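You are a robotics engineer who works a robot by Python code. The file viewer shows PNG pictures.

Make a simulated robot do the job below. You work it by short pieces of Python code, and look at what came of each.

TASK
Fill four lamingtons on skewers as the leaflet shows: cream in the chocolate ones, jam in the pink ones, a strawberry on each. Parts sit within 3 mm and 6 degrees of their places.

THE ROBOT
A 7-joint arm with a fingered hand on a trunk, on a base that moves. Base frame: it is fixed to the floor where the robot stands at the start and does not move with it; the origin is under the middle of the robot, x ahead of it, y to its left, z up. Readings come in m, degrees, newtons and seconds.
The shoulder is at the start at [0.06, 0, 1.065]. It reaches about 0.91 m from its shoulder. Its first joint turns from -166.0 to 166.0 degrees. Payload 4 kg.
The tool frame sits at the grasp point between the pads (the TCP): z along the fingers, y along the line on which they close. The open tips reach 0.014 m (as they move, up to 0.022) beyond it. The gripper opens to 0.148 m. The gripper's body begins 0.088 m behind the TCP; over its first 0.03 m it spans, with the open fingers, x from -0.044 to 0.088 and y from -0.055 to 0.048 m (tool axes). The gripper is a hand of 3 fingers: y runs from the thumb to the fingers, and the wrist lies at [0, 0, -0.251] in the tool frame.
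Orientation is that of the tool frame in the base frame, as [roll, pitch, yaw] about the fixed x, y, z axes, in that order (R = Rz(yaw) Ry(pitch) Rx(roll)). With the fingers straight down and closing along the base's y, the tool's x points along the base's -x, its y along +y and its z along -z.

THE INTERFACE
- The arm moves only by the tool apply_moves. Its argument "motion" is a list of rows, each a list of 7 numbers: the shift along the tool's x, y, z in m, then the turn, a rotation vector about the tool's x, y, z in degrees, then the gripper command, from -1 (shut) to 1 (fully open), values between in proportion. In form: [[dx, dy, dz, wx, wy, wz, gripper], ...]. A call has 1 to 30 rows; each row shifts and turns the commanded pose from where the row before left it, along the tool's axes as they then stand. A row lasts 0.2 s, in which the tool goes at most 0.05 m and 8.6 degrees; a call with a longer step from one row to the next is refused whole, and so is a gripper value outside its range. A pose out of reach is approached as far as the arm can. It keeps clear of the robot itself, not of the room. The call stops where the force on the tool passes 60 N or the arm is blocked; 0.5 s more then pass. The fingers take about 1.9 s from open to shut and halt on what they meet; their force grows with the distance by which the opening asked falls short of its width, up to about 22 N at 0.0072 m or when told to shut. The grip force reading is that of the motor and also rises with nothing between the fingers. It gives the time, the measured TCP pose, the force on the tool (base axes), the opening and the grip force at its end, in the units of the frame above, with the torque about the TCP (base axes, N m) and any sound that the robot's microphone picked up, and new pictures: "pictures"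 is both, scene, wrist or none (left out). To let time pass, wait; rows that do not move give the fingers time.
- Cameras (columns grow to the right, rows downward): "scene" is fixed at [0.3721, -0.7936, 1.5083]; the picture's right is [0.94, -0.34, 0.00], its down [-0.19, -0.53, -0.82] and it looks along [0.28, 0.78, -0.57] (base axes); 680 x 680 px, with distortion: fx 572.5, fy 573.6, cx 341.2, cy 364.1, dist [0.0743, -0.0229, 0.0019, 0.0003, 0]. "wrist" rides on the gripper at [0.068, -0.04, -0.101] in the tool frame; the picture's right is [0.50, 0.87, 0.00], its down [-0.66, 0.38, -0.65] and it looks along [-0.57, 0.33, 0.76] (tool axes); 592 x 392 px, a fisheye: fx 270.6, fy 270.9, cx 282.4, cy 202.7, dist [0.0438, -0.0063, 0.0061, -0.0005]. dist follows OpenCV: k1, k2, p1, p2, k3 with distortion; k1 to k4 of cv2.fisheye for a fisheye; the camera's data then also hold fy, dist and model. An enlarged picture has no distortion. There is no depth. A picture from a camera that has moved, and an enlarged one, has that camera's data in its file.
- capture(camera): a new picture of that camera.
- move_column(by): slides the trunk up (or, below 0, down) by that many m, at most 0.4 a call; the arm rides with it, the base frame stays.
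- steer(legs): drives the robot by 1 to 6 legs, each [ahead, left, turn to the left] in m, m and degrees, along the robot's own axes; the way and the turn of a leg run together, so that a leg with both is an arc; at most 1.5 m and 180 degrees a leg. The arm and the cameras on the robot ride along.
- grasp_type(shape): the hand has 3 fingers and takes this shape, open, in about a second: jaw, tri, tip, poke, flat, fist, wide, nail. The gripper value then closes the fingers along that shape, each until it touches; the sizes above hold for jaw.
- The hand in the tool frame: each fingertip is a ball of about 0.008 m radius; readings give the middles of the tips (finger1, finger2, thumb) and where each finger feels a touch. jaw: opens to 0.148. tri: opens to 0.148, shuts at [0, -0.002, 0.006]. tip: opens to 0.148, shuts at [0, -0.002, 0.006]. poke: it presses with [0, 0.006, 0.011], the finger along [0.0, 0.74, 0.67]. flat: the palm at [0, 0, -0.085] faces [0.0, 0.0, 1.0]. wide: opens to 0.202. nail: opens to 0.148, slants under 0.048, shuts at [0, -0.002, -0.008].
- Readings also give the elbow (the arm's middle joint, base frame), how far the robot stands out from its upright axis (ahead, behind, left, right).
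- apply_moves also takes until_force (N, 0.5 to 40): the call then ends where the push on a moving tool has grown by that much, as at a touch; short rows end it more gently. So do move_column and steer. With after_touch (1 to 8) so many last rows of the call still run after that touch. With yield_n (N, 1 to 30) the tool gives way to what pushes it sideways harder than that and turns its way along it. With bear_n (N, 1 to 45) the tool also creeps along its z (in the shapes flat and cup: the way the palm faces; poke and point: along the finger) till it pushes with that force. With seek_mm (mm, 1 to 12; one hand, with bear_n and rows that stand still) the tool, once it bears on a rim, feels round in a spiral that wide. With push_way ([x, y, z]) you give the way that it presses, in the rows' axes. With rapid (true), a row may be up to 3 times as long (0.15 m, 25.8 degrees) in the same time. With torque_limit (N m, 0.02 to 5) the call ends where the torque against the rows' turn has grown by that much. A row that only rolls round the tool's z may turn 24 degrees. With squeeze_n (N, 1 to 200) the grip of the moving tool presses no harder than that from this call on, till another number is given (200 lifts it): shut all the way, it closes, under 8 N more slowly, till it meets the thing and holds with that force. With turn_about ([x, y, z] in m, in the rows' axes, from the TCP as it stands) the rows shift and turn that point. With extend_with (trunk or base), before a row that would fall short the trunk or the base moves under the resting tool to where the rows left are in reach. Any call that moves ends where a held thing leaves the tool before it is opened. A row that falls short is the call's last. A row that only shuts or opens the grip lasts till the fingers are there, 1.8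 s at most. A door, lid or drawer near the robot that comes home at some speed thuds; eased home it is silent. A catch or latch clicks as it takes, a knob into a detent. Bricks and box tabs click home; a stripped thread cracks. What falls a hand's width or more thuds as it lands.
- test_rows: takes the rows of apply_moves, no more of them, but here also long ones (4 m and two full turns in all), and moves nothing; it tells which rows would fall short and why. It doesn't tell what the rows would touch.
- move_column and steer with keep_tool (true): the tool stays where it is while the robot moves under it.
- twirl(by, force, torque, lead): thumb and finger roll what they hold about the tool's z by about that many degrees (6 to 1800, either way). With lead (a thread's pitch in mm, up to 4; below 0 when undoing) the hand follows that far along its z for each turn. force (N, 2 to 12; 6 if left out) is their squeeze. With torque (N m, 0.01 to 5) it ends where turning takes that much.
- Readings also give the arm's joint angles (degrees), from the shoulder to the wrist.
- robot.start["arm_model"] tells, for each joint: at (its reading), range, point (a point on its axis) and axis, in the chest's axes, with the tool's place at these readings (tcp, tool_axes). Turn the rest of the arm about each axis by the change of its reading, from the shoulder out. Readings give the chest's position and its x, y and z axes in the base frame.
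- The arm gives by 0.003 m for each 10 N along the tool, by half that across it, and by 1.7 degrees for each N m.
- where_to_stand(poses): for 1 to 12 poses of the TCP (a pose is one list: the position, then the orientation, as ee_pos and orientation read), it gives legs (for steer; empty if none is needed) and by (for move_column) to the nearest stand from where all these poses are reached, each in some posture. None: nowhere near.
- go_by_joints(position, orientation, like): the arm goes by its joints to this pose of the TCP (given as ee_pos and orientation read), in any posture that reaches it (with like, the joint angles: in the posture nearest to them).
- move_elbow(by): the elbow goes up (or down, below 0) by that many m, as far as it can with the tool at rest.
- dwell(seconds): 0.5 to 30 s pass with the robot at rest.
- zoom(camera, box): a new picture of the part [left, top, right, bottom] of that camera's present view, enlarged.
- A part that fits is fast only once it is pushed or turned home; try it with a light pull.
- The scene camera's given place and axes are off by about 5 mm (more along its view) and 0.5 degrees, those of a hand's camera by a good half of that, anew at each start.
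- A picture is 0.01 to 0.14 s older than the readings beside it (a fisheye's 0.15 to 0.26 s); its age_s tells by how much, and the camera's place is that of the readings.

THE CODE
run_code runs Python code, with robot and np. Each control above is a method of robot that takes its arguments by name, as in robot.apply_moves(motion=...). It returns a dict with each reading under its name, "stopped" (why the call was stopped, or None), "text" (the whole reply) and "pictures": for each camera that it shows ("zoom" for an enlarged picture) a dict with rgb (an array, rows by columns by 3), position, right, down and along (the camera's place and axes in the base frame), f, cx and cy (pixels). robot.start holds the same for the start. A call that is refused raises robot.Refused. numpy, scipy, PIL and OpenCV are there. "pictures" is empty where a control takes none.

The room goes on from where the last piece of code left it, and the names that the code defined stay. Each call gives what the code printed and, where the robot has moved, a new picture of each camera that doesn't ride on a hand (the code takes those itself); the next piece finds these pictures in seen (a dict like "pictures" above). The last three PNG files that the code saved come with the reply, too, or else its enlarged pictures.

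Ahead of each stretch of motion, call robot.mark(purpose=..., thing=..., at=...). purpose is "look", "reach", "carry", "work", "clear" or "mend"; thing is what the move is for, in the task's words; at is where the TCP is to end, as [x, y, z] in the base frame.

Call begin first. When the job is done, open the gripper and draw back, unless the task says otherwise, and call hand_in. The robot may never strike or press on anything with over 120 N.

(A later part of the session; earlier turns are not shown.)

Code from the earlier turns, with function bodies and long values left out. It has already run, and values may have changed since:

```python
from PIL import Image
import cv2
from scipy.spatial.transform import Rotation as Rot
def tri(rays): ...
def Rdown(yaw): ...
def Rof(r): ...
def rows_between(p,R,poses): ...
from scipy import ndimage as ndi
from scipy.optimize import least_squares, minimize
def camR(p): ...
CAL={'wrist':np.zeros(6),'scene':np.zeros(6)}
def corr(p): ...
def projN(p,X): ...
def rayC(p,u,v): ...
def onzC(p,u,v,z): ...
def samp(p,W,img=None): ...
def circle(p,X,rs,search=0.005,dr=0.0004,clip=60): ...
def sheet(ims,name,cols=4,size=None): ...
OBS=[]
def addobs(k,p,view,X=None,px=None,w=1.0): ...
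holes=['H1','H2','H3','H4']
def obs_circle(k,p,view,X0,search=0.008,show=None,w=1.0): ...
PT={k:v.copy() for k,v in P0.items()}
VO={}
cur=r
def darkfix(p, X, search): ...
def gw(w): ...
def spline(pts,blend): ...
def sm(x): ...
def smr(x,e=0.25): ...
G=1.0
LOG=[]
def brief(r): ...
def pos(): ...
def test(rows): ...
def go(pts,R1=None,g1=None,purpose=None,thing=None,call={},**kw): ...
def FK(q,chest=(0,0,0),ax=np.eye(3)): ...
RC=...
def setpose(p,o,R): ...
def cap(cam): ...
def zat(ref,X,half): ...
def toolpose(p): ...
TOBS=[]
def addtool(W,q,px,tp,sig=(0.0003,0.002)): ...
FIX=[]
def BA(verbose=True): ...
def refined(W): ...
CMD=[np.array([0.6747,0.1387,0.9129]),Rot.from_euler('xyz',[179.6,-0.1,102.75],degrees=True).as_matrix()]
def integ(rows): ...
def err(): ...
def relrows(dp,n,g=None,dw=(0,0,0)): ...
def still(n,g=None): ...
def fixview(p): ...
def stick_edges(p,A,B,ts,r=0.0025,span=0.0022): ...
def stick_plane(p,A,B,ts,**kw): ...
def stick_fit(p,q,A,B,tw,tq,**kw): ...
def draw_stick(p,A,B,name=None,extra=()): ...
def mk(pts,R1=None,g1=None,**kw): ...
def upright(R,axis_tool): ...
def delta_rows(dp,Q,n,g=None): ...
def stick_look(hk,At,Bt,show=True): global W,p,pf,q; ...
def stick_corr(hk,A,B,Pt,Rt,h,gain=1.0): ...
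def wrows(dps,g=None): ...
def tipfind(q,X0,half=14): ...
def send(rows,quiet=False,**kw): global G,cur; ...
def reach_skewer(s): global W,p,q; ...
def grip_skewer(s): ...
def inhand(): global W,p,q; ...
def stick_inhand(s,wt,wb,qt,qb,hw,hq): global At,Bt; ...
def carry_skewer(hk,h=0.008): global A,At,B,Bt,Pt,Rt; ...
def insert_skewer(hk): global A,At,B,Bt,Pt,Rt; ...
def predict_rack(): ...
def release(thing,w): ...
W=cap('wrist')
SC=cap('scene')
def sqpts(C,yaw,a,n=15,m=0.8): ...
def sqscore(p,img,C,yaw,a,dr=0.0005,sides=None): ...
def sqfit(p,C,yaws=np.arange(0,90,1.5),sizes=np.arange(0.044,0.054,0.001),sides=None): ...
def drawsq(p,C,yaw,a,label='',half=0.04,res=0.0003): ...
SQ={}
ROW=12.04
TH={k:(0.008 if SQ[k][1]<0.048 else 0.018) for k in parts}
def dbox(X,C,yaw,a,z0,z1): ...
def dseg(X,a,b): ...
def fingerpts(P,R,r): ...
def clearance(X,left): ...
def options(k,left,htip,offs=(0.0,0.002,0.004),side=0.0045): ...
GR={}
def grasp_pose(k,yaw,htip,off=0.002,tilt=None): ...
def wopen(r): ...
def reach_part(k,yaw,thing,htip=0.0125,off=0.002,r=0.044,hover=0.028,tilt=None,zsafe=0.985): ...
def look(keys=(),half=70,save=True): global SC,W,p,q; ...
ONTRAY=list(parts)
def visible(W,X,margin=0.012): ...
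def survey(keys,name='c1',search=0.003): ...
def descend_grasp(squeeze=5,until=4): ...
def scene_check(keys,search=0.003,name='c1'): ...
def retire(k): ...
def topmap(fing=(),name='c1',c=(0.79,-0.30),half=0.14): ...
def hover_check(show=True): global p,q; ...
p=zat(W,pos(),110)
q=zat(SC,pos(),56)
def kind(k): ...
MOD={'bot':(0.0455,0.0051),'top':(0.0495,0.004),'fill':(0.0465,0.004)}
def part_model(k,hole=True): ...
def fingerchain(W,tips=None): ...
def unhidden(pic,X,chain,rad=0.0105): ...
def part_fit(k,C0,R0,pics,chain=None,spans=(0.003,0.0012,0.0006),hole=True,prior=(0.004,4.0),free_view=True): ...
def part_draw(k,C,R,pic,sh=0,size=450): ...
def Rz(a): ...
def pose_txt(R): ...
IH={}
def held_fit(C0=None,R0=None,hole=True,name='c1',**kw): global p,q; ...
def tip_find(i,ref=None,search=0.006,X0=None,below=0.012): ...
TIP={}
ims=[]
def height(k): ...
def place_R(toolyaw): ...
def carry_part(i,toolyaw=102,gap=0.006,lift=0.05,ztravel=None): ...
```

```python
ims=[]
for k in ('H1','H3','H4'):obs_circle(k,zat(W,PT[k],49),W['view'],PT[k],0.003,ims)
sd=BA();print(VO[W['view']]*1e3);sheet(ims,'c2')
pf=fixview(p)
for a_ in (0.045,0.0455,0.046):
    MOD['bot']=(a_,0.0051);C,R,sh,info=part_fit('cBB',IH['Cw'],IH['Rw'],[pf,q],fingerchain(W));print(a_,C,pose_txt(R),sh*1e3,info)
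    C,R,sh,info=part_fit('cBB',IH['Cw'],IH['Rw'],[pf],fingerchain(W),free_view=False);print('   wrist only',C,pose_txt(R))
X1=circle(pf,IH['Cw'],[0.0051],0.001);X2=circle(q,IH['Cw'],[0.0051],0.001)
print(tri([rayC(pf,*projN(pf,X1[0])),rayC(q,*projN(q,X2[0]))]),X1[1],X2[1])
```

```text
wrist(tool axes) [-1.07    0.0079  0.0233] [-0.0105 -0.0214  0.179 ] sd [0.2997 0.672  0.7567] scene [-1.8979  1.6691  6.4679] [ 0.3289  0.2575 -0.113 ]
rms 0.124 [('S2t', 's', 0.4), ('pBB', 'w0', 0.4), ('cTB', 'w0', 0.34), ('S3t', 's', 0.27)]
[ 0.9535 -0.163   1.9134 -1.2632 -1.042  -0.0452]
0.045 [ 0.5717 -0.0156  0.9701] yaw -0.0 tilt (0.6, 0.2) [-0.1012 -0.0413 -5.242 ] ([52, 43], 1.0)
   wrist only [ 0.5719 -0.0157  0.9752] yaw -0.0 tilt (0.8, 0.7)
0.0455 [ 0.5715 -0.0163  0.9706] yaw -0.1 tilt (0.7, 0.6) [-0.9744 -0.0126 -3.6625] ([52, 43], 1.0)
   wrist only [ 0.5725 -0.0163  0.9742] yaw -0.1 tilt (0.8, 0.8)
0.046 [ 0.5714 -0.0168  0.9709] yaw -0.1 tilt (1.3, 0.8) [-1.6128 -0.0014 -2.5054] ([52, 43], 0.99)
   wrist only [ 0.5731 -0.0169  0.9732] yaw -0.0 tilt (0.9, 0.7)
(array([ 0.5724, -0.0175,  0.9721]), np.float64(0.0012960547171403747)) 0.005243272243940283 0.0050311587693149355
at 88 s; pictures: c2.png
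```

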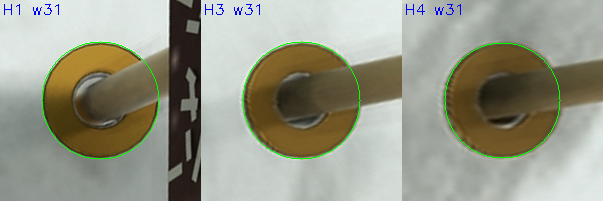

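```python
import inspect
STATIC={'w0','w1','w2'}
for o in OBS:
    if o['k'] in('K4','K1') and o['cam']=='wrist':STATIC.add(o['view'])
STATIC.add('w27');print(STATIC)
from scipy.sparse import lil_matrix
def BA(verbose=True):
    keys=sorted({o['k'] for o in OBS});views=sorted({o['view'] for o in OBS if o['cam']=='wrist'}|{t['view'] for t in TOBS})
    ki={k:i for i,k in enumerate(keys)};vi={v:i for i,v in enumerate(views)}
    O=np.array([o['o'] for o in OBS]);RR=np.array([o['R'] for o in OBS]);D=np.array([o['d'] for o in OBS]);Wt=np.array([o['w'] for o in OBS])
    isw=np.array([o['cam']=='wrist' for o in OBS]);K=np.array([ki[o['k']] for o in OBS]);Vi=np.array([vi.get(o['view'],0) for o in OBS])
    x0=np.concatenate([CAL['wrist'],CAL['scene'],np.array([PT[k] for k in keys]).ravel(),np.array([VO.get(v,np.zeros(6)) for v in views]).ravel()])
    GG=[[k for k in g if k in ki] for g in (holes,['cBA','cBB','pBA','pBB','cBB_0'],['cTA','cTB','pTA','pTB'],['crA','crB','jA','jB'],['S1t','S2t','S3t','S4t'],['S1b','S2b','S3b','S4b'])]
    sv=np.array([[0.0007]*3 if v in('w0','w1','w2') else [0.0005]*3 if v in STATIC else [0.0011,0.0011,0.004] for v in views])
    def res(x,raw=False):
        cw,cs=x[:6],x[6:12];P=x[12:12+3*len(keys)].reshape(-1,3);vo=x[12+3*len(keys):].reshape(-1,6)
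        Qs=Rot.from_rotvec(cs[3:]).as_matrix();Qw=Rot.from_rotvec(cw[3:]).as_matrix()
        dt=np.where(isw[:,None],cw[:3],cs[:3]);dcam=np.where(isw[:,None],D@Qw.T,D@Qs.T)
        v=vo[Vi]*isw[:,None]
        o=O+np.einsum('nij,nj->ni',RR,dt)+v[:,:3];d=np.einsum('nij,nj->ni',RR,dcam);d=d+np.cross(v[:,3:],d)
        e=np.cross(P[K]-o,d)
        if raw:return np.linalg.norm(e,axis=1)
        out=[(e*Wt[:,None]/0.00015).ravel(),cw[:3]/0.002,cw[3:]/0.004,cs[:3]/0.005,cs[3:]/0.007,(vo[:,:3]/sv).ravel(),(vo[:,3:]/0.001).ravel()]
        for g in GG:
            if len(g)>1: z=P[[ki[k] for k in g],2];out.append((z-z.mean())/0.0001)
        for t in TOBS:
            w=vo[vi[t['view']]];X=t['X']+w[:3]+np.cross(w[3:],t['X']-t['oc']);oo=t['o']+t['R']@cs[:3];dd=t['R']@Qs@t['d']
            h=np.array([dd[1],-dd[0],0]);h/=np.linalg.norm(h);out.append([(X-oo)@h/0.0007])
        for k,a,val,sg in FIX:out.append([(P[ki[k],a]-val)/sg])
        out.append((P-x0[12:12+3*len(keys)].reshape(-1,3)).ravel()/0.05)
        return np.concatenate(out)
    s=least_squares(res,x0,x_scale=1e-3,loss='soft_l1',f_scale=2.5,max_nfev=15)
    x=s.x;CAL['wrist']=x[:6];CAL['scene']=x[6:12]
    for k in keys:PT[k]=x[12+3*ki[k]:15+3*ki[k]]
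    for v in views:VO[v]=x[12+3*len(keys)+6*vi[v]:][:6]
    e=res(x,True);sd=np.sqrt(np.diag(np.linalg.inv(s.jac.T@s.jac)))
    if verbose:
        print('wrist(tool axes)',RC@x[:3]*1e3,np.degrees(x[3:6]),'sd',sd[:3]*1e3,'scene',x[6:9]*1e3,np.degrees(x[9:12]))
        print('rms',round(np.sqrt((e**2).mean())*1e3,3),[(OBS[i]['k'],OBS[i]['view'],float(round(e[i]*1e3,2))) for i in np.argsort(-e)[:4]])
    return {k:sd[12+3*ki[k]:15+3*ki[k]] for k in keys}
SETTLED=[None]
def look(keys=(),half=70,save=False,wait=True):
    global W,SC,cur
    if wait and SETTLED[0]!=len(LOG):cur=robot.dwell(seconds=0.5)
    SETTLED[0]=len(LOG);W=cap('wrist');SC=cap('scene');STATIC.add(W['view'])
    if save:Image.fromarray(W['rgb']).save('w.png')
LEAN={i:TIP[i]-PT['H%d'%i] for i in TIP}
print(pos());look();print(pos())
ims=[]
for k in ('H1','H3','H4'):obs_circle(k,zat(W,PT[k],49),W['view'],PT[k],0.003,ims)
p=zat(W,IH['Cw'],100);q=zat(SC,IH['Cw'],56)
PT['held1']=IH['Cw'].copy();addobs('held1',p,W['view'],circle(p,IH['Cw'],[0.0051],0.002)[0]);addobs('held1',q,'s',circle(q,IH['Cw'],[0.0051],0.002)[0])
sd=BA();print(VO[W['view']]*1e3,PT['H1'],sd['H1']*1e3,PT['held1'],PT['crA'],PT['pTA'])
pf=fixview(p)
for a_ in (0.045,0.0455,0.046):
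    MOD['bot']=(a_,0.0051);C,R,sh,info=part_fit('cBB',IH['Cw'],IH['Rw'],[pf,q],fingerchain(W));print(a_,C,pose_txt(R),sh*1e3,info)
```

```text
{'w27', 'w11', 'w1', 'w0', 'w25', 'w2'}
[ 0.5667 -0.0159  0.9689]
[ 0.5669 -0.0159  0.9693]
wrist(tool axes) [-1.3096  0.0394  0.7828] [-0.0117 -0.0062  0.153 ] sd [0.3861 1.1693 1.3339] scene [-1.1583  2.1187  6.445 ] [ 0.3595  0.2225 -0.1323]
rms 0.107 [('pBB', 'w0', 0.41), ('cTB', 'w0', 0.36), ('S2t', 's', 0.33), ('S1b', 's', 0.25)]
[-0.3746 -0.3863 -0.5039  0.3507  0.5758  0.1134] [ 0.5723 -0.013   0.8833] [0.3104 0.3934 1.768 ] [ 0.5719 -0.0168  0.9708] [ 0.7334 -0.1598  0.8731] [ 0.7749 -0.3126  0.8834]
0.045 [ 0.5714 -0.0188  0.9722] yaw 0.4 tilt (0.5, 0.3) [ 0.3419 -2.9229  0.0545] ([52, 45], 1.0)
0.0455 [ 0.5719 -0.0168  0.9708] yaw 0.4 tilt (0.6, 0.6) [ 0.1465 -0.1323 -0.1039] ([52, 44], 1.0)
0.046 [ 0.5719 -0.0167  0.9708] yaw 0.3 tilt (1.5, 0.7) [-0.0253  0.0674  0.0988] ([52, 44], 0.97)
at 88 s; pictures: scene, 342_zoom.png, 343_zoom.png, 344_zoom.png
```

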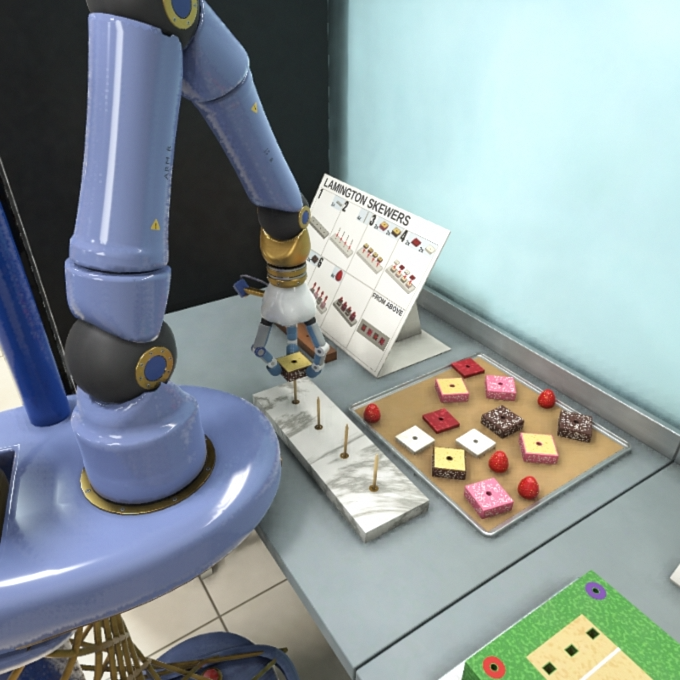

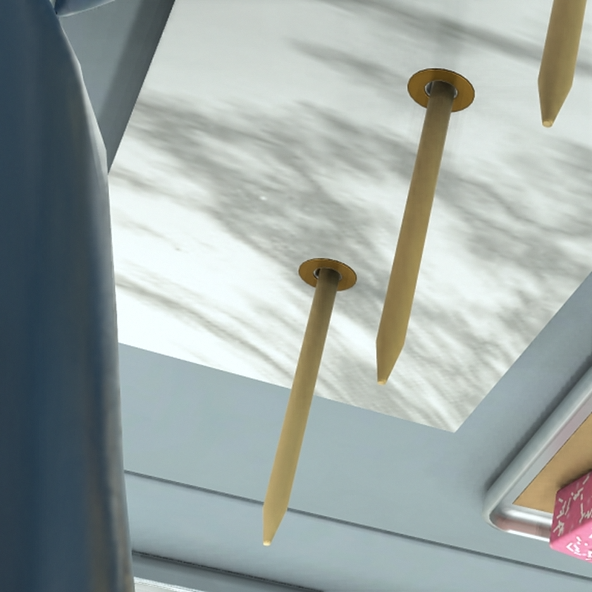

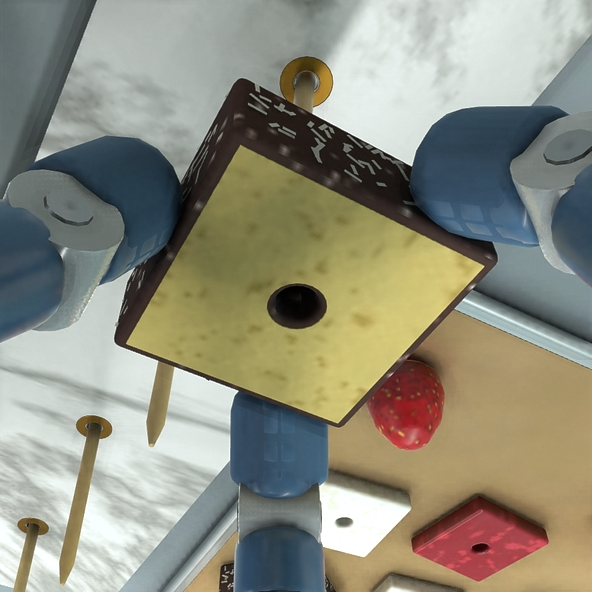

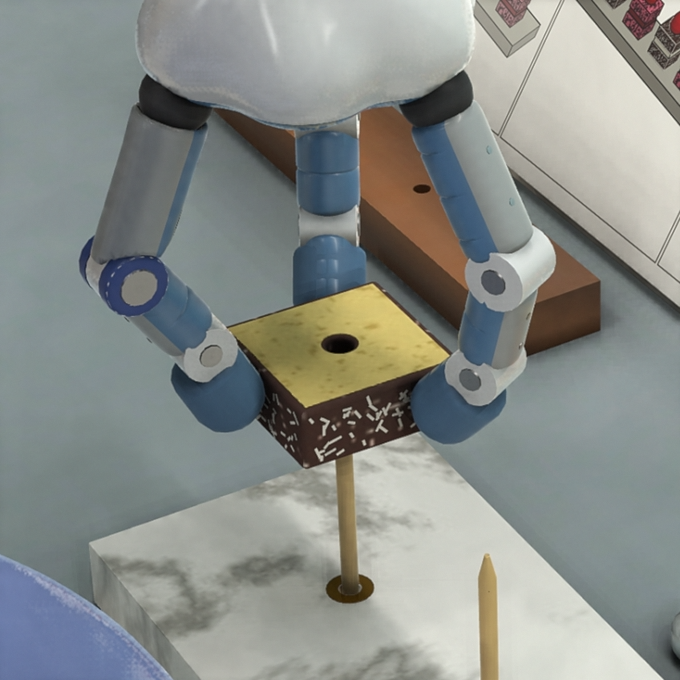

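```python
MOD['bot']=(0.0456,0.0051)
z=fixview(zat(W,PT['H4'],49))
for i,px in ((2,(548,124)),(3,(382,381)),(4,(267,543))):
    H=PT['H%d'%i];print(i,(onzC(z,*px,H[2]+0.064)-H)*1e3,LEAN[i]*1e3)
for i in TIP:TIP[i]=PT['H%d'%i]+LEAN[i]
held_fit()
SEAT={'bot':0.0,'fill':0.018,'top':0.026}
def seatz(i,k):return PT['H%d'%i][2]-0.0004+SEAT[kind(k)]
def orient_fix():
    R=IH['Rw'];yaw=np.degrees(np.arctan2(R[1,0],R[0,0]));Rg=Rz(ROW+90*round((yaw-ROW)/90));return Rg@R.T
def thread(stop=0.004,until=3.5,fixgain=1.0):
    k=GR['k'];i=GR['i'];H=PT['H%d'%i];bot=IH['Cw']-IH['Rw'][:,2]*height(k);T=TIP[i]
    Q=orient_fix();w=Rot.from_matrix(Q).as_rotvec()*fixgain
    if np.degrees(np.linalg.norm(w))<1.2:w*=0
    zend=seatz(i,k)+stop;n=max(4,int(np.ceil((bot[2]-zend)/0.0049)));zs_=np.linspace(bot[2],zend,n+1)[1:];poses=[]
    arm=IH['Pt']-bot;zc=max(T[2]-0.024,zend)
    for z_ in zs_:
        f=sm((bot[2]-z_)/max(bot[2]-T[2]+0.001,0.004));g=sm((T[2]-0.007-z_)/(T[2]-0.007-zc))
        b=bot+(T-bot)*f+(H-T)*g;b[2]=z_;Qf=Rot.from_rotvec(w*sm((bot[2]-z_)/0.02)).as_matrix()
        poses.append((CMD[0]+b+Qf@arm-IH['Pt'],Qf@CMD[1],G))
    robot.mark(purpose='carry',thing=GR['thing'],at=list(map(float,poses[-1][0])))
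    r=send(rows_between(CMD[0],CMD[1],poses),until_force=until)
    C,R=held_fit(hole=False);bot=C-R[:,2]*height(k);mid=(C+bot)/2
    print('   middle - hole',(mid-H)[:2]*1e3,'over seat',round((bot[2]-seatz(i,k))*1e3,1));return r['stopped'] is None
ok=thread()
```

```text
2 [ 1.392 -1.297 64.   ] [ 0.5219 -0.5481 64.1047]
3 [ 4.5791 -2.2248 64.    ] [ 3.6989 -0.9793 64.1373]
4 [ 4.936  -0.1133 64.    ] [ 3.7016  1.9457 64.1301]
held cBB [ 0.572  -0.0163  0.9705] yaw 0.4 tilt (0.8, 0.6) in hand [-1.6103  4.2739 -2.4083] view shift [-0.1406 -0.0471 -0.9615] ([52, 43], 1.0)
t 91.7 pos [0.567, -0.0132, 0.9048] ori [-179.2, 1.1, 102.0] F [-0.3, 0.4, -1.3] T [0.02, 0.0, -0.02] w 0.0471 gf 5.5 stop None
   q [-36.8, 23.9, 3.0, 136.9, -5.4, 20.6, 32.7] elbow [0.4673, -0.1032, 1.4476] chest z 1.1544 tips [[0.0303, 0.0169, 0.0068], [-0.0316, 0.0183, 0.0057], [-0.0008, -0.0271, 0.0057]]
   | touch: [[0.0244, 0.0169, 0.0061], [-0.0258, 0.0181, 0.0058], [-0.0007, -0.0207, 0.006]]
   | joints allow a turn about the tool's z of: [210.0, -260.0]
   err [-0.6176 -0.0678  0.4621] [-0.2221  0.4182  0.2749]
held cBB [ 0.5716 -0.0184  0.9091] yaw 0.4 tilt (0.2, 0.8) in hand [-0.4881  3.9043 -4.6327] view shift [-0.0264 -5.9159 -0.0952] ([34, 31], 1.0)
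   middle - hole [-0.6981 -5.5505] over seat 7.4
at 92 s; pictures: scene, c1.png
```

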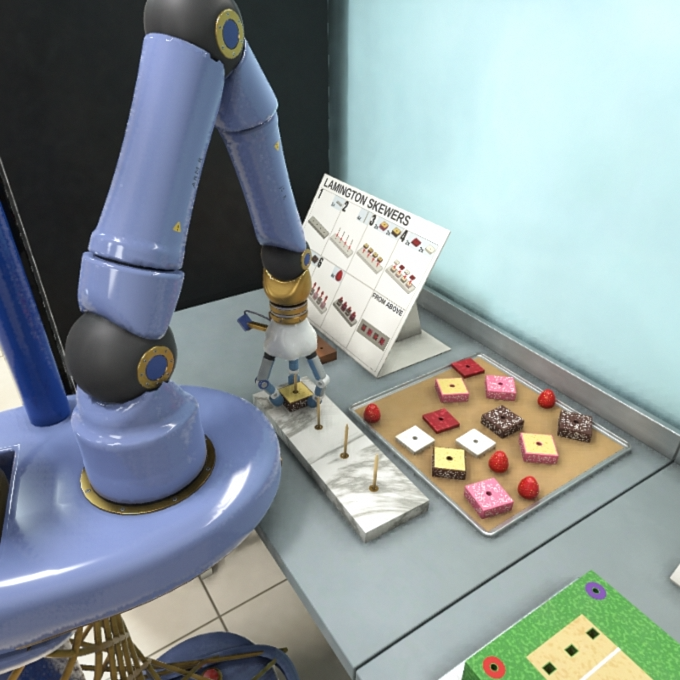

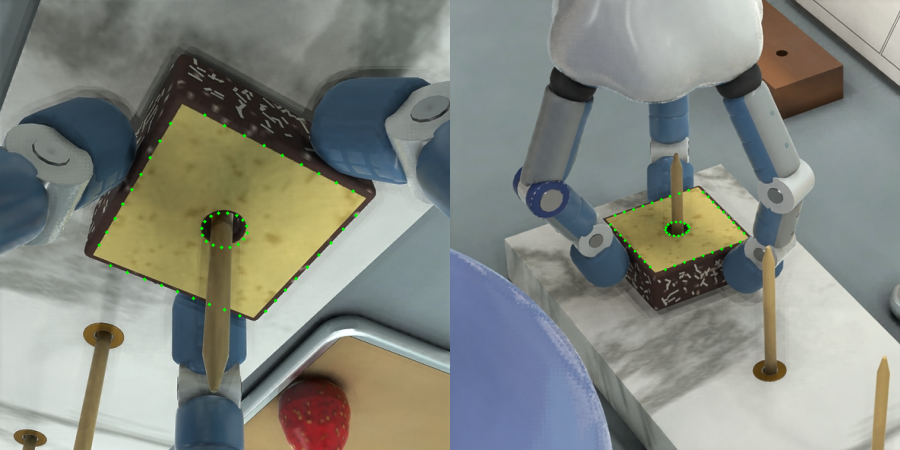

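```python
def part_edges(k,C,R,pic,hole=True):
    """model edges seen by this camera, in the part's frame: point, normal, tangent, polarity"""
    kd=kind(k);o=(corr(pic)[0]-C)@R;P=[];N=[];T=[];S=[]
    a_={'bot':0.0456,'top':0.05,'fill':0.047}[kd]
    for i in range(4):
        n=np.array([np.cos(i*np.pi/2),np.sin(i*np.pi/2),0]);t=np.array([-n[1],n[0],0]);facing=o@n>a_/2
        for s in np.linspace(-0.018,0.018,9):
            if kd=='bot':X=n*a_/2+t*s
            elif facing:X=n*(a_/2-0.0004)+t*s-[0,0,TH[k]-0.0004]
            else:X=n*(a_/2-0.0004)+t*s-[0,0,0.0004]
            P.append(X);N.append(n);T.append(t*0.0022);S.append(-1 if kd=='bot' else 0)
    if hole:
        for an in np.linspace(0,2*np.pi,16,endpoint=False):
            n=np.array([np.cos(an),np.sin(an),0]);P.append(n*MOD[kd][1]-[0,0,0 if kd=='bot' else 0.0002]);N.append(n);T.append(np.array([-n[1],n[0],0])*0.0006);S.append(1)
    return np.array(P),np.array(N),np.array(T),np.array(S)
def part_fit(k,C0,R0,pics,chain=None,spans=(0.0025,0.0012,0.0006),hole=True,prior=(0.003,3.0),sv=0.0006):
    C=np.array(C0,float);R=R0.copy();sh=np.zeros(3);imgs=[x['rgb'].astype(np.float32) for x in pics]
    for span in spans:
        E=[]
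        for pic,img in zip(pics,imgs):
            P,N,T,S=part_edges(k,C,R,pic,hole);s_=sh if pic['cam']=='wrist' else np.zeros(3)
            X=C+P@R.T-s_;n=N@R.T;t=T@R.T;ok=unhidden(pic,X,chain) if chain is not None else np.ones(len(X),bool)
            u=projN(pic,X);ok&=(u>8).all(1)&(u[:,0]<img.shape[1]-8)&(u[:,1]<img.shape[0]-8)
            s=np.arange(-span-0.0004,span+0.0004,0.00005);L=np.linspace(-1,1,13)
            v=np.median(samp(pic,X[:,None,None]+s[None,:,None,None]*n[:,None,None]+L[None,None,:,None]*t[:,None,None],img),axis=2)
            d=ndi.gaussian_filter1d(v,4,axis=1,order=1,mode='nearest');g=np.linalg.norm(d,axis=-1)*(S[:,None]*d[...,1]>=0)
            g=g*np.exp(-0.5*(s/span/1.2)**2);i=g.argmax(1);gm=g.max(1);ok&=gm>0.7
            o,_=corr(pic);Y=X+s[i][:,None]*n;m=np.cross(t,Y-o);m/=np.linalg.norm(m,axis=1)[:,None]
            E.append((P[ok],m[ok],np.einsum('ij,ij->i',m[ok],Y[ok]),pic['cam']=='wrist'))
        def raw(x):
            Rn=Rot.from_rotvec(x[3:6]).as_matrix()@R0
            return np.concatenate([(np.einsum('ij,ij->i',m,C0+x[:3]+Pk@Rn.T-(x[6:9] if isw else 0))-c) for Pk,m,c,isw in E])
        sc=max(span/3,0.0003)
        def res(x):
            r=raw(x)/sc;return np.concatenate([np.sign(r)*np.sqrt(np.log1p(r*r))*sc/0.0004,(x[:3]-x[6:9])/prior[0],x[3:6]/np.radians(prior[1]),x[6:9]/sv])
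        x=least_squares(res,np.concatenate([C-C0,Rot.from_matrix(R@R0.T).as_rotvec(),sh]),x_scale=1e-3).x
        C=C0+x[:3];R=Rot.from_rotvec(x[3:6]).as_matrix()@R0;sh=x[6:9]
    return C,R,sh,([len(e[0]) for e in E],round(float((np.abs(raw(x))<0.0004).mean()),2))
def part_draw(k,C,R,pic,sh=0,size=450):
    P=part_edges(k,C,R,pic)[0];im=pic['rgb'].copy()
    for u in projN(pic,C+P@R.T-(sh if pic['cam']=='wrist' else 0)):cv2.circle(im,(int(round(u[0])),int(round(u[1]))),2,(0,255,0),-1)
    return cv2.resize(im,(size,size),interpolation=cv2.INTER_AREA)
def held_fit(C0=None,R0=None,hole=True,name='c1',wait=True,**kw):
    global p,q
    k=GR['k'];look(wait=wait);Pt,Rt=toolpose(W)
    if C0 is None:C0=Pt+Rt@IH['C'];R0=Rt@IH['R'];kw.setdefault('prior',(0.001,2.0));kw.setdefault('spans',(0.0016,0.001,0.0006))
    p=zat(W,C0,100);q=zat(SC,C0,56)
    C,R,sh,info=part_fit(k,C0,R0,[p,q],fingerchain(W),hole=hole,**kw)
    Pt=Pt+sh;IH.update(C=Rt.T@(C-Pt),R=Rt.T@R,Cw=C,Rw=R,Pt=Pt,Rt=Rt)
    print('held',k,C,pose_txt(R),'in hand',IH['C']*1e3,'view shift',sh*1e3,info)
    sheet([part_draw(k,C,R,x,sh) for x in (p,q)],name)
    return C,R
IH['C']=np.array([-1.6103,4.2739,-2.4083])*1e-3
C,R=held_fit(hole=False);bot=C-R[:,2]*height('cBB');print(((C+bot)/2-PT['H1'])*1e3,(bot[2]-seatz(1,'cBB'))*1e3)
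```

```text
held cBB [ 0.5726 -0.0142  0.9059] yaw 0.4 tilt (0.0, 0.8) in hand [-1.891   4.4959 -1.8339] view shift [ 0.151  -0.4314 -0.4778] ([34, 31], 1.0)
[ 0.3585 -1.374  13.2587] 4.259744528222642
at 92 s; pictures: c1.png
```

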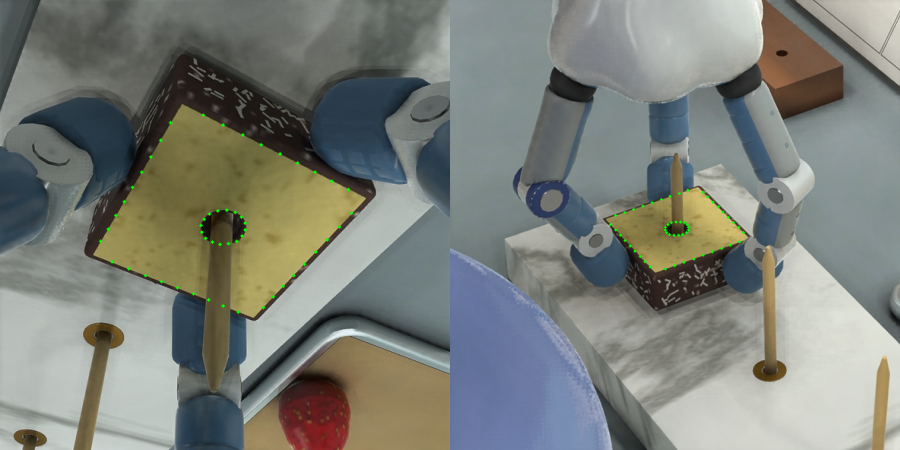

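```python
def set_down(until=2.5,extra=0.004):
    k=GR['k'];i=GR['i'];H=PT['H%d'%i];bot=IH['Cw']-IH['Rw'][:,2]*height(k);mid=(IH['Cw']+bot)/2
    d=H-mid;d[2]=0;h=bot[2]-seatz(i,k)
    if np.linalg.norm(d)<0.0005:d*=0
    robot.mark(purpose='carry',thing=GR['thing'],at=list(map(float,IH['Pt']+d-[0,0,h])))
    n=int(np.ceil((h+extra-0.002)/0.0015));z0=pos()[2]
    r=send(wrows([d*0.6-[0,0,0.001],d*0.4-[0,0,0.001]]+[[0,0,-0.0015]]*n),until_force=until,quiet=True)
    print('set down: went',round((z0-pos()[2])*1e3,1),'of',round(h*1e3,1),r['stopped'] and r['stopped'][:18],r['ft_force'],[l for l in r['text'].split('\n') if l.startswith(('touch','sound'))])
    return bool(r['stopped']) and z0-pos()[2]>h-0.0025
PLACED={}
def let_go(r=0.044):
    k=GR['k'];i=GR['i'];release(GR['thing'],wopen(r));Pt,Rt=pos(),Rof(cur)
    C0=Pt+Rt@IH['C'];C0[2]=seatz(i,k)+height(k);R=Rt@IH['R'];R0=Rz(np.degrees(np.arctan2(R[1,0],R[0,0])))
    C,R=held_fit(C0,R0,hole=False,wait=False,prior=(0.002,1.0),spans=(0.002,0.001,0.0006));PLACED[k]=(i,C,R)
    print('PLACED',k,'on',i,'off',(C-PT['H%d'%i])[:2]*1e3,'height err',round((C[2]-height(k)-seatz(i,k))*1e3,1),pose_txt(R))
ok=set_down()
if ok:let_go()
```

```text
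set down: went 4.8 of 4.3 stopped in row 6:  [0.5, 1.2, 0.8] ['touch: [[0.0244, 0.0167, 0.0055], [-0.0261, 0.0184, 0.006], [0.0004, -0.0207, 0.0065]]']
held cBB [ 0.5723 -0.0133  0.9027] yaw 0.5 tilt (-0.1, -0.1) in hand [-1.9022  4.5596 -2.1778] view shift [-0.6217 -0.1537 -0.3568] ([35, 36], 1.0)
PLACED cBB on 1 off [ 0.0733 -0.3262] height err 1.0 yaw 0.5 tilt (-0.1, -0.1)
at 95 s; pictures: scene, c1.png
```

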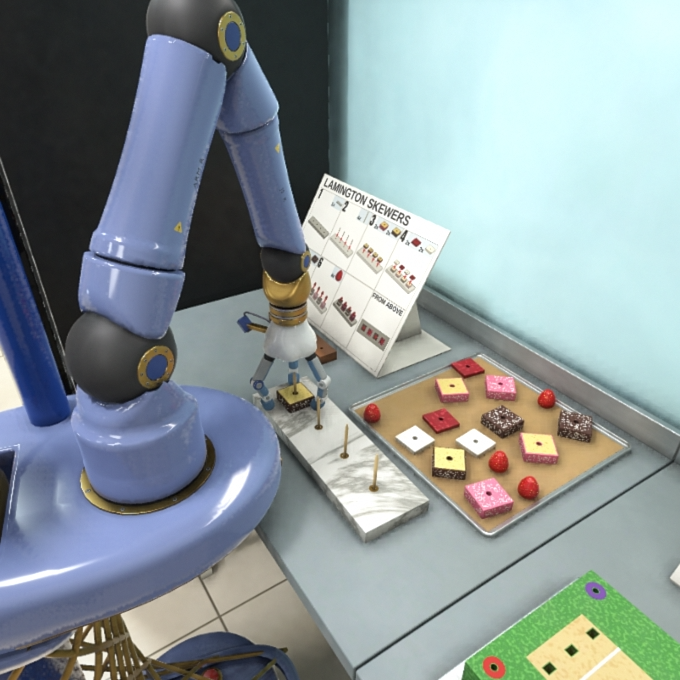

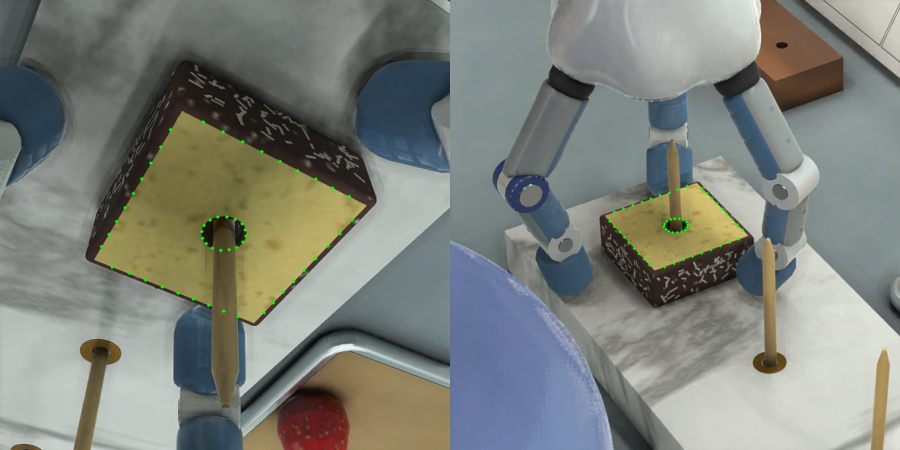

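```python
def tip_update(i,ztop,sh=None):
    """skewer i seen from the release pose by both cameras"""
    H=PT['H%d'%i];A=H+[0,0,ztop+0.006];B=H+[0,0,0.064];pw=zat(W,H+[0,0,0.05],75);setpose(pw,pw['position']+(IH['Pt']-toolpose(W)[0]),camR(pw))
    ts=list(np.linspace(0.0,1-0.008/(B[2]-A[2]),10));A,B=stick_fit(pw,q,A,B,ts,ts,span=0.004)
    T=A+(B-A)*(H[2]+0.064-A[2])/(B[2]-A[2]);TIP[i]=T;print('tip',i,(T-H)[:2]*1e3)
    ims=[]
    for pic in (pw,q):
        u=projN(pic,T);im=cv2.resize(cv2.getRectSubPix(pic['rgb'],(100,100),(float(u[0]),float(u[1]))),None,fx=2,fy=2,interpolation=cv2.INTER_CUBIC);cv2.circle(im,(100,100),3,(255,0,255),1);ims.append(im)
    sheet(ims,'c3')
tip_update(1,0.019)
TIP[2]=PT['H2']+[0.0009,-0.0009,0.064];TIP[3]=PT['H3']+[0.004,-0.0014,0.064];TIP[4]=PT['H4']+[0.0039,0.0014,0.064]
def hover_check():
    global p,q
    k=GR['k'];look();p=zat(W,PT[k],100);q=zat(SC,PT[k],56);X0=PT[k].copy()
    C,R,sh,info=part_fit(k,PT[k],Rz(SQ[k][0]),[p,q],fingerchain(W),spans=(0.002,0.001,0.0006),prior=(0.002,1.5))
    print('hover',k,'fit - map',(C-X0)*1e3,'yaw',round(np.degrees(np.arctan2(R[1,0],R[0,0])),1),round(SQ[k][0],1),'shift',sh*1e3,info)
    sheet([part_draw(k,C,R,x,sh) for x in (p,q)],'c2')
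    if info[1]<0.8 or info[0][0]<25 or np.linalg.norm(C-X0)>0.002:raise RuntimeError('part not where expected')
    survey(ONTRAY,None);print('   map',(PT[k]-X0)*1e3,'view',VO.get(W['view'],np.zeros(6))[:3]*1e3)
def pick(k,yaw,thing,squeeze=5,**kw):
    reach_part(k,yaw,thing,**kw);hover_check()
    if not descend_grasp(squeeze):raise RuntimeError('touch on the way down')
    held_fit(PT[k],Rz(SQ[k][0]),wait=False)
pick('pBB',165.6,'pink bottom',hover=0.024,off=0.003,htip=0.0125)
```

```text
stick inliers 0.9 1.0 dia 4.98 5.03
tip 1 [ 0.161  -0.1935]
15 rows: every row is in reach
t 98.7 pos [0.8519, -0.0652, 0.9077] ori [-179.7, -0.4, 165.9] F [-0.6, -0.8, -0.3] T [-0.02, -0.03, 0.0] w 0.0718 gf 0.2 stop None
   q [-7.0, 49.7, 12.4, 83.1, -12.5, 48.9, -52.3] elbow [0.6077, -0.1659, 1.3481] chest z 1.1544 tips [[0.0377, 0.0221, 0.006], [-0.0382, 0.0215, 0.0061], [-0.0003, -0.0444, 0.0054]]
   | joints allow a turn about the tool's z of: [270.0, -150.0]
   err [-1.627   1.5855 -0.3   ] [-0.1923  0.4615  0.301 ]
hover pBB fit - map [-0.0304  0.3718 -0.078 ] yaw 75.6 75.6 shift [ 0.2389 -0.4381 -0.3117] ([52, 37], 0.96)
wrist(tool axes) [-1.3907 -0.1831  0.6444] [-0.0097  0.0264  0.1322] sd [0.3541 1.161  1.3231] scene [-0.9113  2.0934  6.5663] [ 0.3713  0.1976 -0.15  ]
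rms 0.112 [('pBB', 'w0', 0.39), ('cTB', 'w0', 0.37), ('S2t', 's', 0.32), ('jA', 'w37', 0.32)]
   map [-0.2651  0.0994  0.3706] view [ 0.2785 -0.6922 -0.5075]
down by [  0.6401  -0.7753 -23.7074]
t 102.6 pos [0.8535, -0.0673, 0.8839] ori [-179.9, -0.2, 165.7] F [-0.4, 0.3, 0.3] T [0.0, 0.01, 0.01] w 0.0482 gf 4.9 stop None
   q [-7.1, 52.2, 11.9, 83.0, -13.0, 46.3, -52.1] elbow [0.6139, -0.1631, 1.3339] chest z 1.1544 tips [[0.0315, 0.0165, 0.0062], [-0.0309, 0.0163, 0.006], [0.0001, -0.0272, 0.0045]]
   | mean force: [-0.03, -0.21, 0.2]
   | touch: [[0.0247, 0.0169, 0.0059], [-0.0249, 0.0169, 0.006], [0.0003, -0.0212, 0.0048]]
   | joints allow a turn about the tool's z of: [270.0, -150.0]
   err [-0.6671  0.2608 -0.3926] [-0.0473  0.2185  0.1002]
held pBB [ 0.8547 -0.0647  0.8859] yaw -26.9 tilt (-0.7, -0.8) in hand [ 0.2041  3.4649 -3.5114] view shift [ 0.1776 -0.88   -0.9566] ([52, 36], 0.93)
at 103 s; pictures: scene, c3.png, c2.png, c1.png
```

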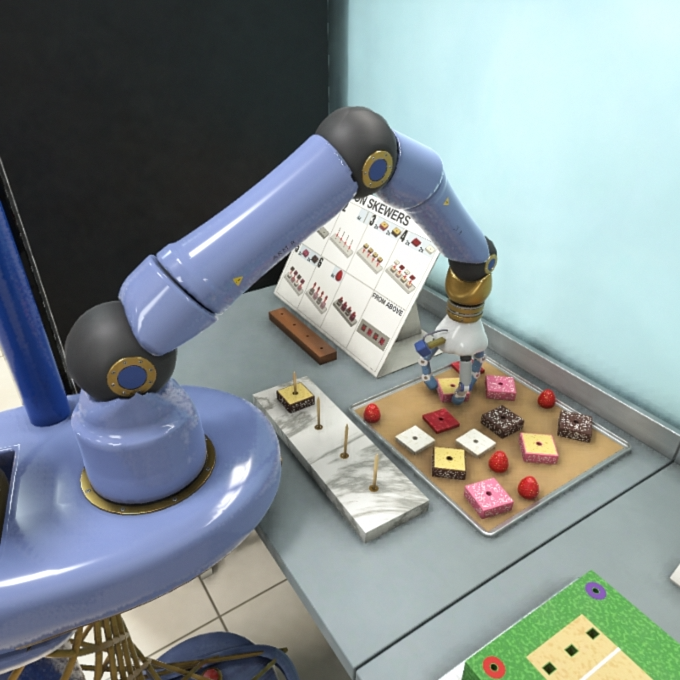

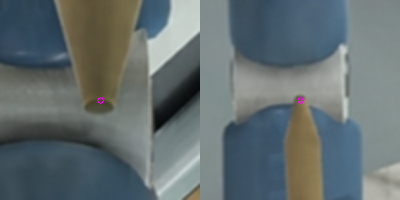

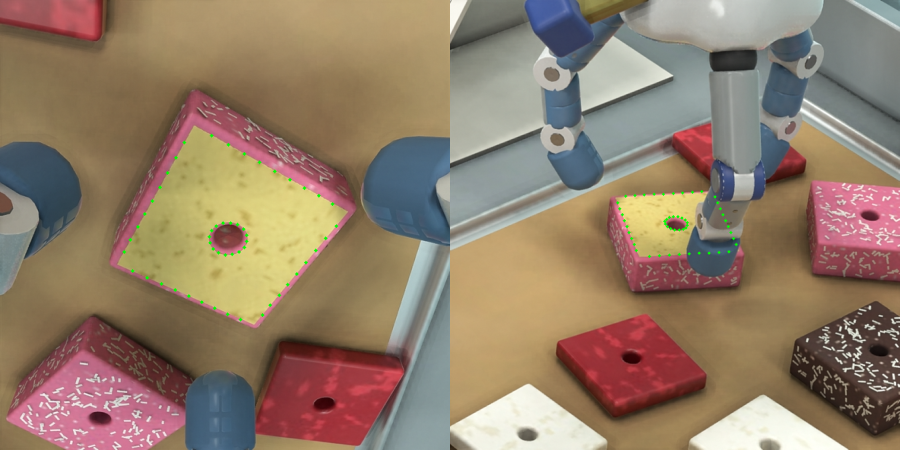

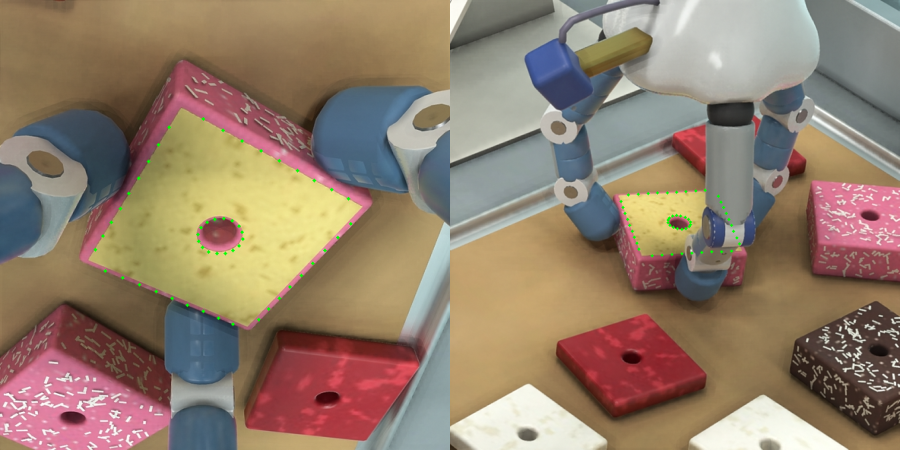

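```python
src_old=part_fit
def part_fit(k,C0,R0,pics,chain=None,spans=(0.0025,0.0012,0.0006),hole=True,prior=(0.003,3.0),sv=0.0006):
    C=np.array(C0,float);R=R0.copy();sh=np.zeros(3);imgs=[x['rgb'].astype(np.float32) for x in pics]
    for span in spans:
        E=[]
        for pic,img in zip(pics,imgs):
            P,N,T,S=part_edges(k,C,R,pic,hole);s_=sh if pic['cam']=='wrist' else np.zeros(3)
            X=C+P@R.T-s_;n=N@R.T;t=T@R.T;ok=unhidden(pic,X,chain) if chain is not None else np.ones(len(X),bool)
            u=projN(pic,X);ok&=(u>8).all(1)&(u[:,0]<img.shape[1]-8)&(u[:,1]<img.shape[0]-8)
            s=np.arange(-span-0.0004,span+0.0004,0.00005);L=np.linspace(-1,1,13)
            v=np.median(samp(pic,X[:,None,None]+s[None,:,None,None]*n[:,None,None]+L[None,None,:,None]*t[:,None,None],img),axis=2)
            d=ndi.gaussian_filter1d(v,4,axis=1,order=1,mode='nearest');g=np.linalg.norm(d,axis=-1)*(S[:,None]*d[...,1]>=0)
            if kind(k)=='bot':g=g*(S[:,None]*(d[...,1]-d[...,2])>0.15*g)
            g=g*np.exp(-0.5*(s/span/1.2)**2);i=g.argmax(1);gm=g.max(1);ok&=gm>0.7
            o,_=corr(pic);Y=X+s[i][:,None]*n;m=np.cross(t,Y-o);m/=np.linalg.norm(m,axis=1)[:,None]
            E.append((P[ok],m[ok],np.einsum('ij,ij->i',m[ok],Y[ok]),pic['cam']=='wrist'))
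        def raw(x):
            Rn=Rot.from_rotvec(x[3:6]).as_matrix()@R0
            return np.concatenate([(np.einsum('ij,ij->i',m,C0+x[:3]+Pk@Rn.T-(x[6:9] if isw else 0))-c) for Pk,m,c,isw in E])
        sc=max(span/3,0.0003)
        def res(x):
            r=raw(x)/sc;return np.concatenate([np.sign(r)*np.sqrt(np.log1p(r*r))*sc/0.0004,(x[:3]-x[6:9])/prior[0],x[3:6]/np.radians(prior[1]),x[6:9]/sv])
        x=least_squares(res,np.concatenate([C-C0,Rot.from_matrix(R@R0.T).as_rotvec(),sh]),x_scale=1e-3).x
        C=C0+x[:3];R=Rot.from_rotvec(x[3:6]).as_matrix()@R0;sh=x[6:9]
    return C,R,sh,([len(e[0]) for e in E],round(float((np.abs(raw(x))<0.0004).mean()),2))
held_fit(PT['pBB'],Rz(SQ['pBB'][0]),wait=False,name='c2',spans=(0.004,0.0025,0.0012,0.0006))
for i in (2,3,4):print(i,(tip_find(i)[0]-TIP[i])*1e3)
carry_part(2)
```

```text
held pBB [ 0.8552 -0.0638  0.885 ] yaw -27.0 tilt (-0.2, -0.7) in hand [-0.4807  3.7683 -1.8134] view shift [ 0.0393 -0.0994 -0.0846] ([52, 36], 1.0)
2 [-1.1807 -1.3262  0.3176]
3 [-0.7952 -0.2165  0.3209]
4 [-0.5067  0.4579  0.3167]
15 rows: every row is in reach
t 105.9 pos [0.586, -0.0933, 0.9711] ori [-179.1, -0.2, 102.8] F [0.2, 0.7, -0.1] T [-0.02, 0.01, 0.01] w 0.0478 gf 5.1 stop None
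   q [-20.2, 8.7, 3.5, 140.7, -0.3, 31.6, 11.2] elbow [0.4121, -0.1744, 1.4826] chest z 1.1544 tips [[0.0312, 0.018, 0.0059], [-0.0316, 0.0189, 0.0062], [0.0001, -0.0272, 0.0045]]
   | touch: [[0.0251, 0.0179, 0.0052], [-0.0248, 0.0179, 0.0057], [-0.0002, -0.0203, 0.0047]]
   | joints allow a turn about the tool's z of: [170.0, -250.0]
   err [ 0.0218 -0.7107  0.7405] [-0.0575  0.0895  0.0963]
held pBB [ 0.5904 -0.0924  0.9738] yaw 0.5 tilt (1.7, -0.1) in hand [-0.3228  4.589  -1.9969] view shift [-0.2188  0.135   0.06  ] ([52, 46], 1.0)
   hole - tip [ 0.0982 -0.0786  7.7233]
at 106 s; pictures: scene, c2.png, c1.png
```

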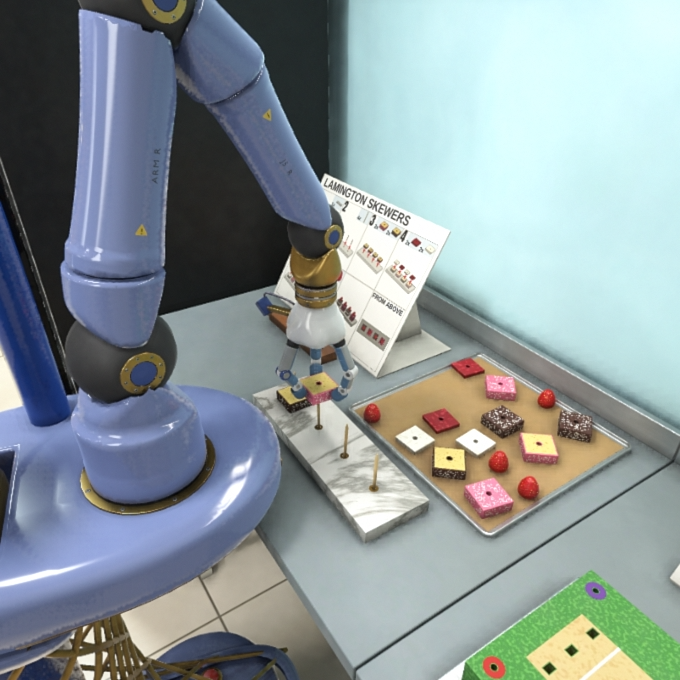

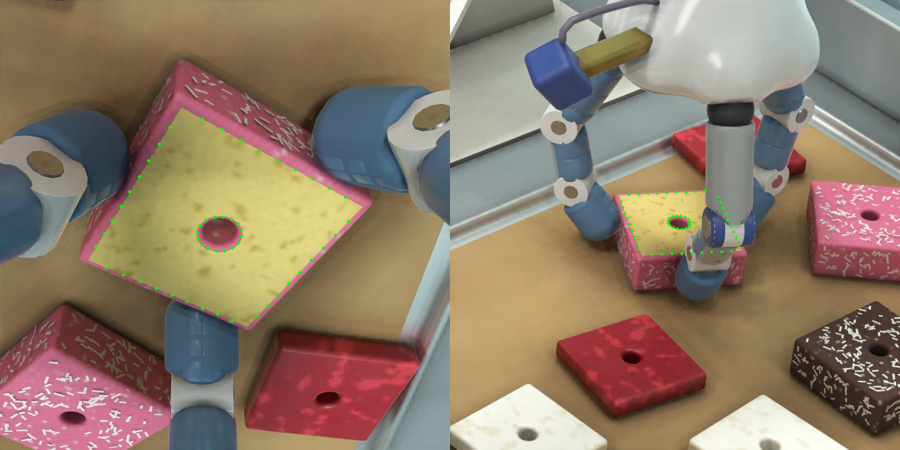

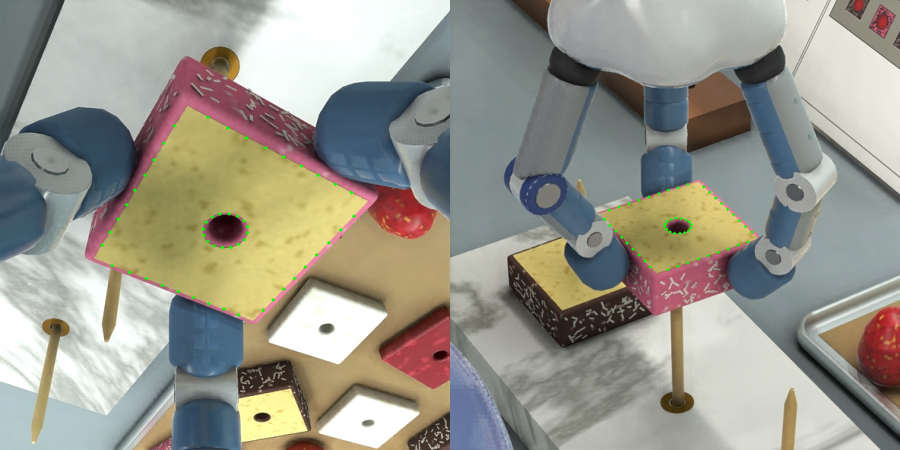

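```python
def place():
    k=GR['k'];i=GR['i']
    if not thread():raise RuntimeError('touch while threading')
    if not set_down():raise RuntimeError('not seated')
    let_go()
    if kind(k)!='top':tip_update(i,SEAT[kind(k)]+height(k))
place()
```

```text
t 109.7 pos [0.5837, -0.0931, 0.9026] ori [179.3, 0.3, 102.3] F [-0.2, 0.0, 0.0] T [-0.01, 0.01, -0.01] w 0.0472 gf 5.3 stop None
   q [-22.9, 20.9, 1.7, 143.7, -4.1, 14.9, 16.3] elbow [0.4732, -0.144, 1.4569] chest z 1.1544 tips [[0.0312, 0.018, 0.0059], [-0.0297, 0.018, 0.0064], [0.0002, -0.0265, 0.005]]
   | touch: [[0.0257, 0.0177, 0.0055], [-0.0253, 0.0181, 0.0063], [0.0002, -0.0203, 0.0048]]
   | joints allow a turn about the tool's z of: [230.0, -250.0]
   err [-0.6497 -1.5856  0.1703] [-0.0681  0.1036  0.0516]
held pBB [ 0.5888 -0.0912  0.905 ] yaw -0.1 tilt (-1.1, 0.5) in hand [-0.1964  4.5521 -2.0454] view shift [-0.1526  0.1642  0.1189] ([34, 31], 1.0)
   middle - hole [0.224  0.0422] over seat 2.9
set down: went 2.8 of 2.9 stopped in row 5:  [-0.2, 1.2, 1.2] ['touch: [[0.0252, 0.0183, 0.0067], [-0.0254, 0.0173, 0.0061], [0.0005, -0.0202, 0.0053]]']
held pBB [ 0.5895 -0.0908  0.9021] yaw -0.2 tilt (0.0, -0.1) in hand [-0.855   4.8713 -1.7665] view shift [-0.6099 -0.1181 -0.3531] ([34, 35], 1.0)
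PLACED pBB on 2 off [0.7279 0.5315] height err 0.0 yaw -0.2 tilt (0.0, -0.1)
   stick inliers 1.0 1.0 dia 4.88 4.98
tip 2 [0.7298 0.4512]
at 113 s; pictures: scene, c1.png, c3.png
```

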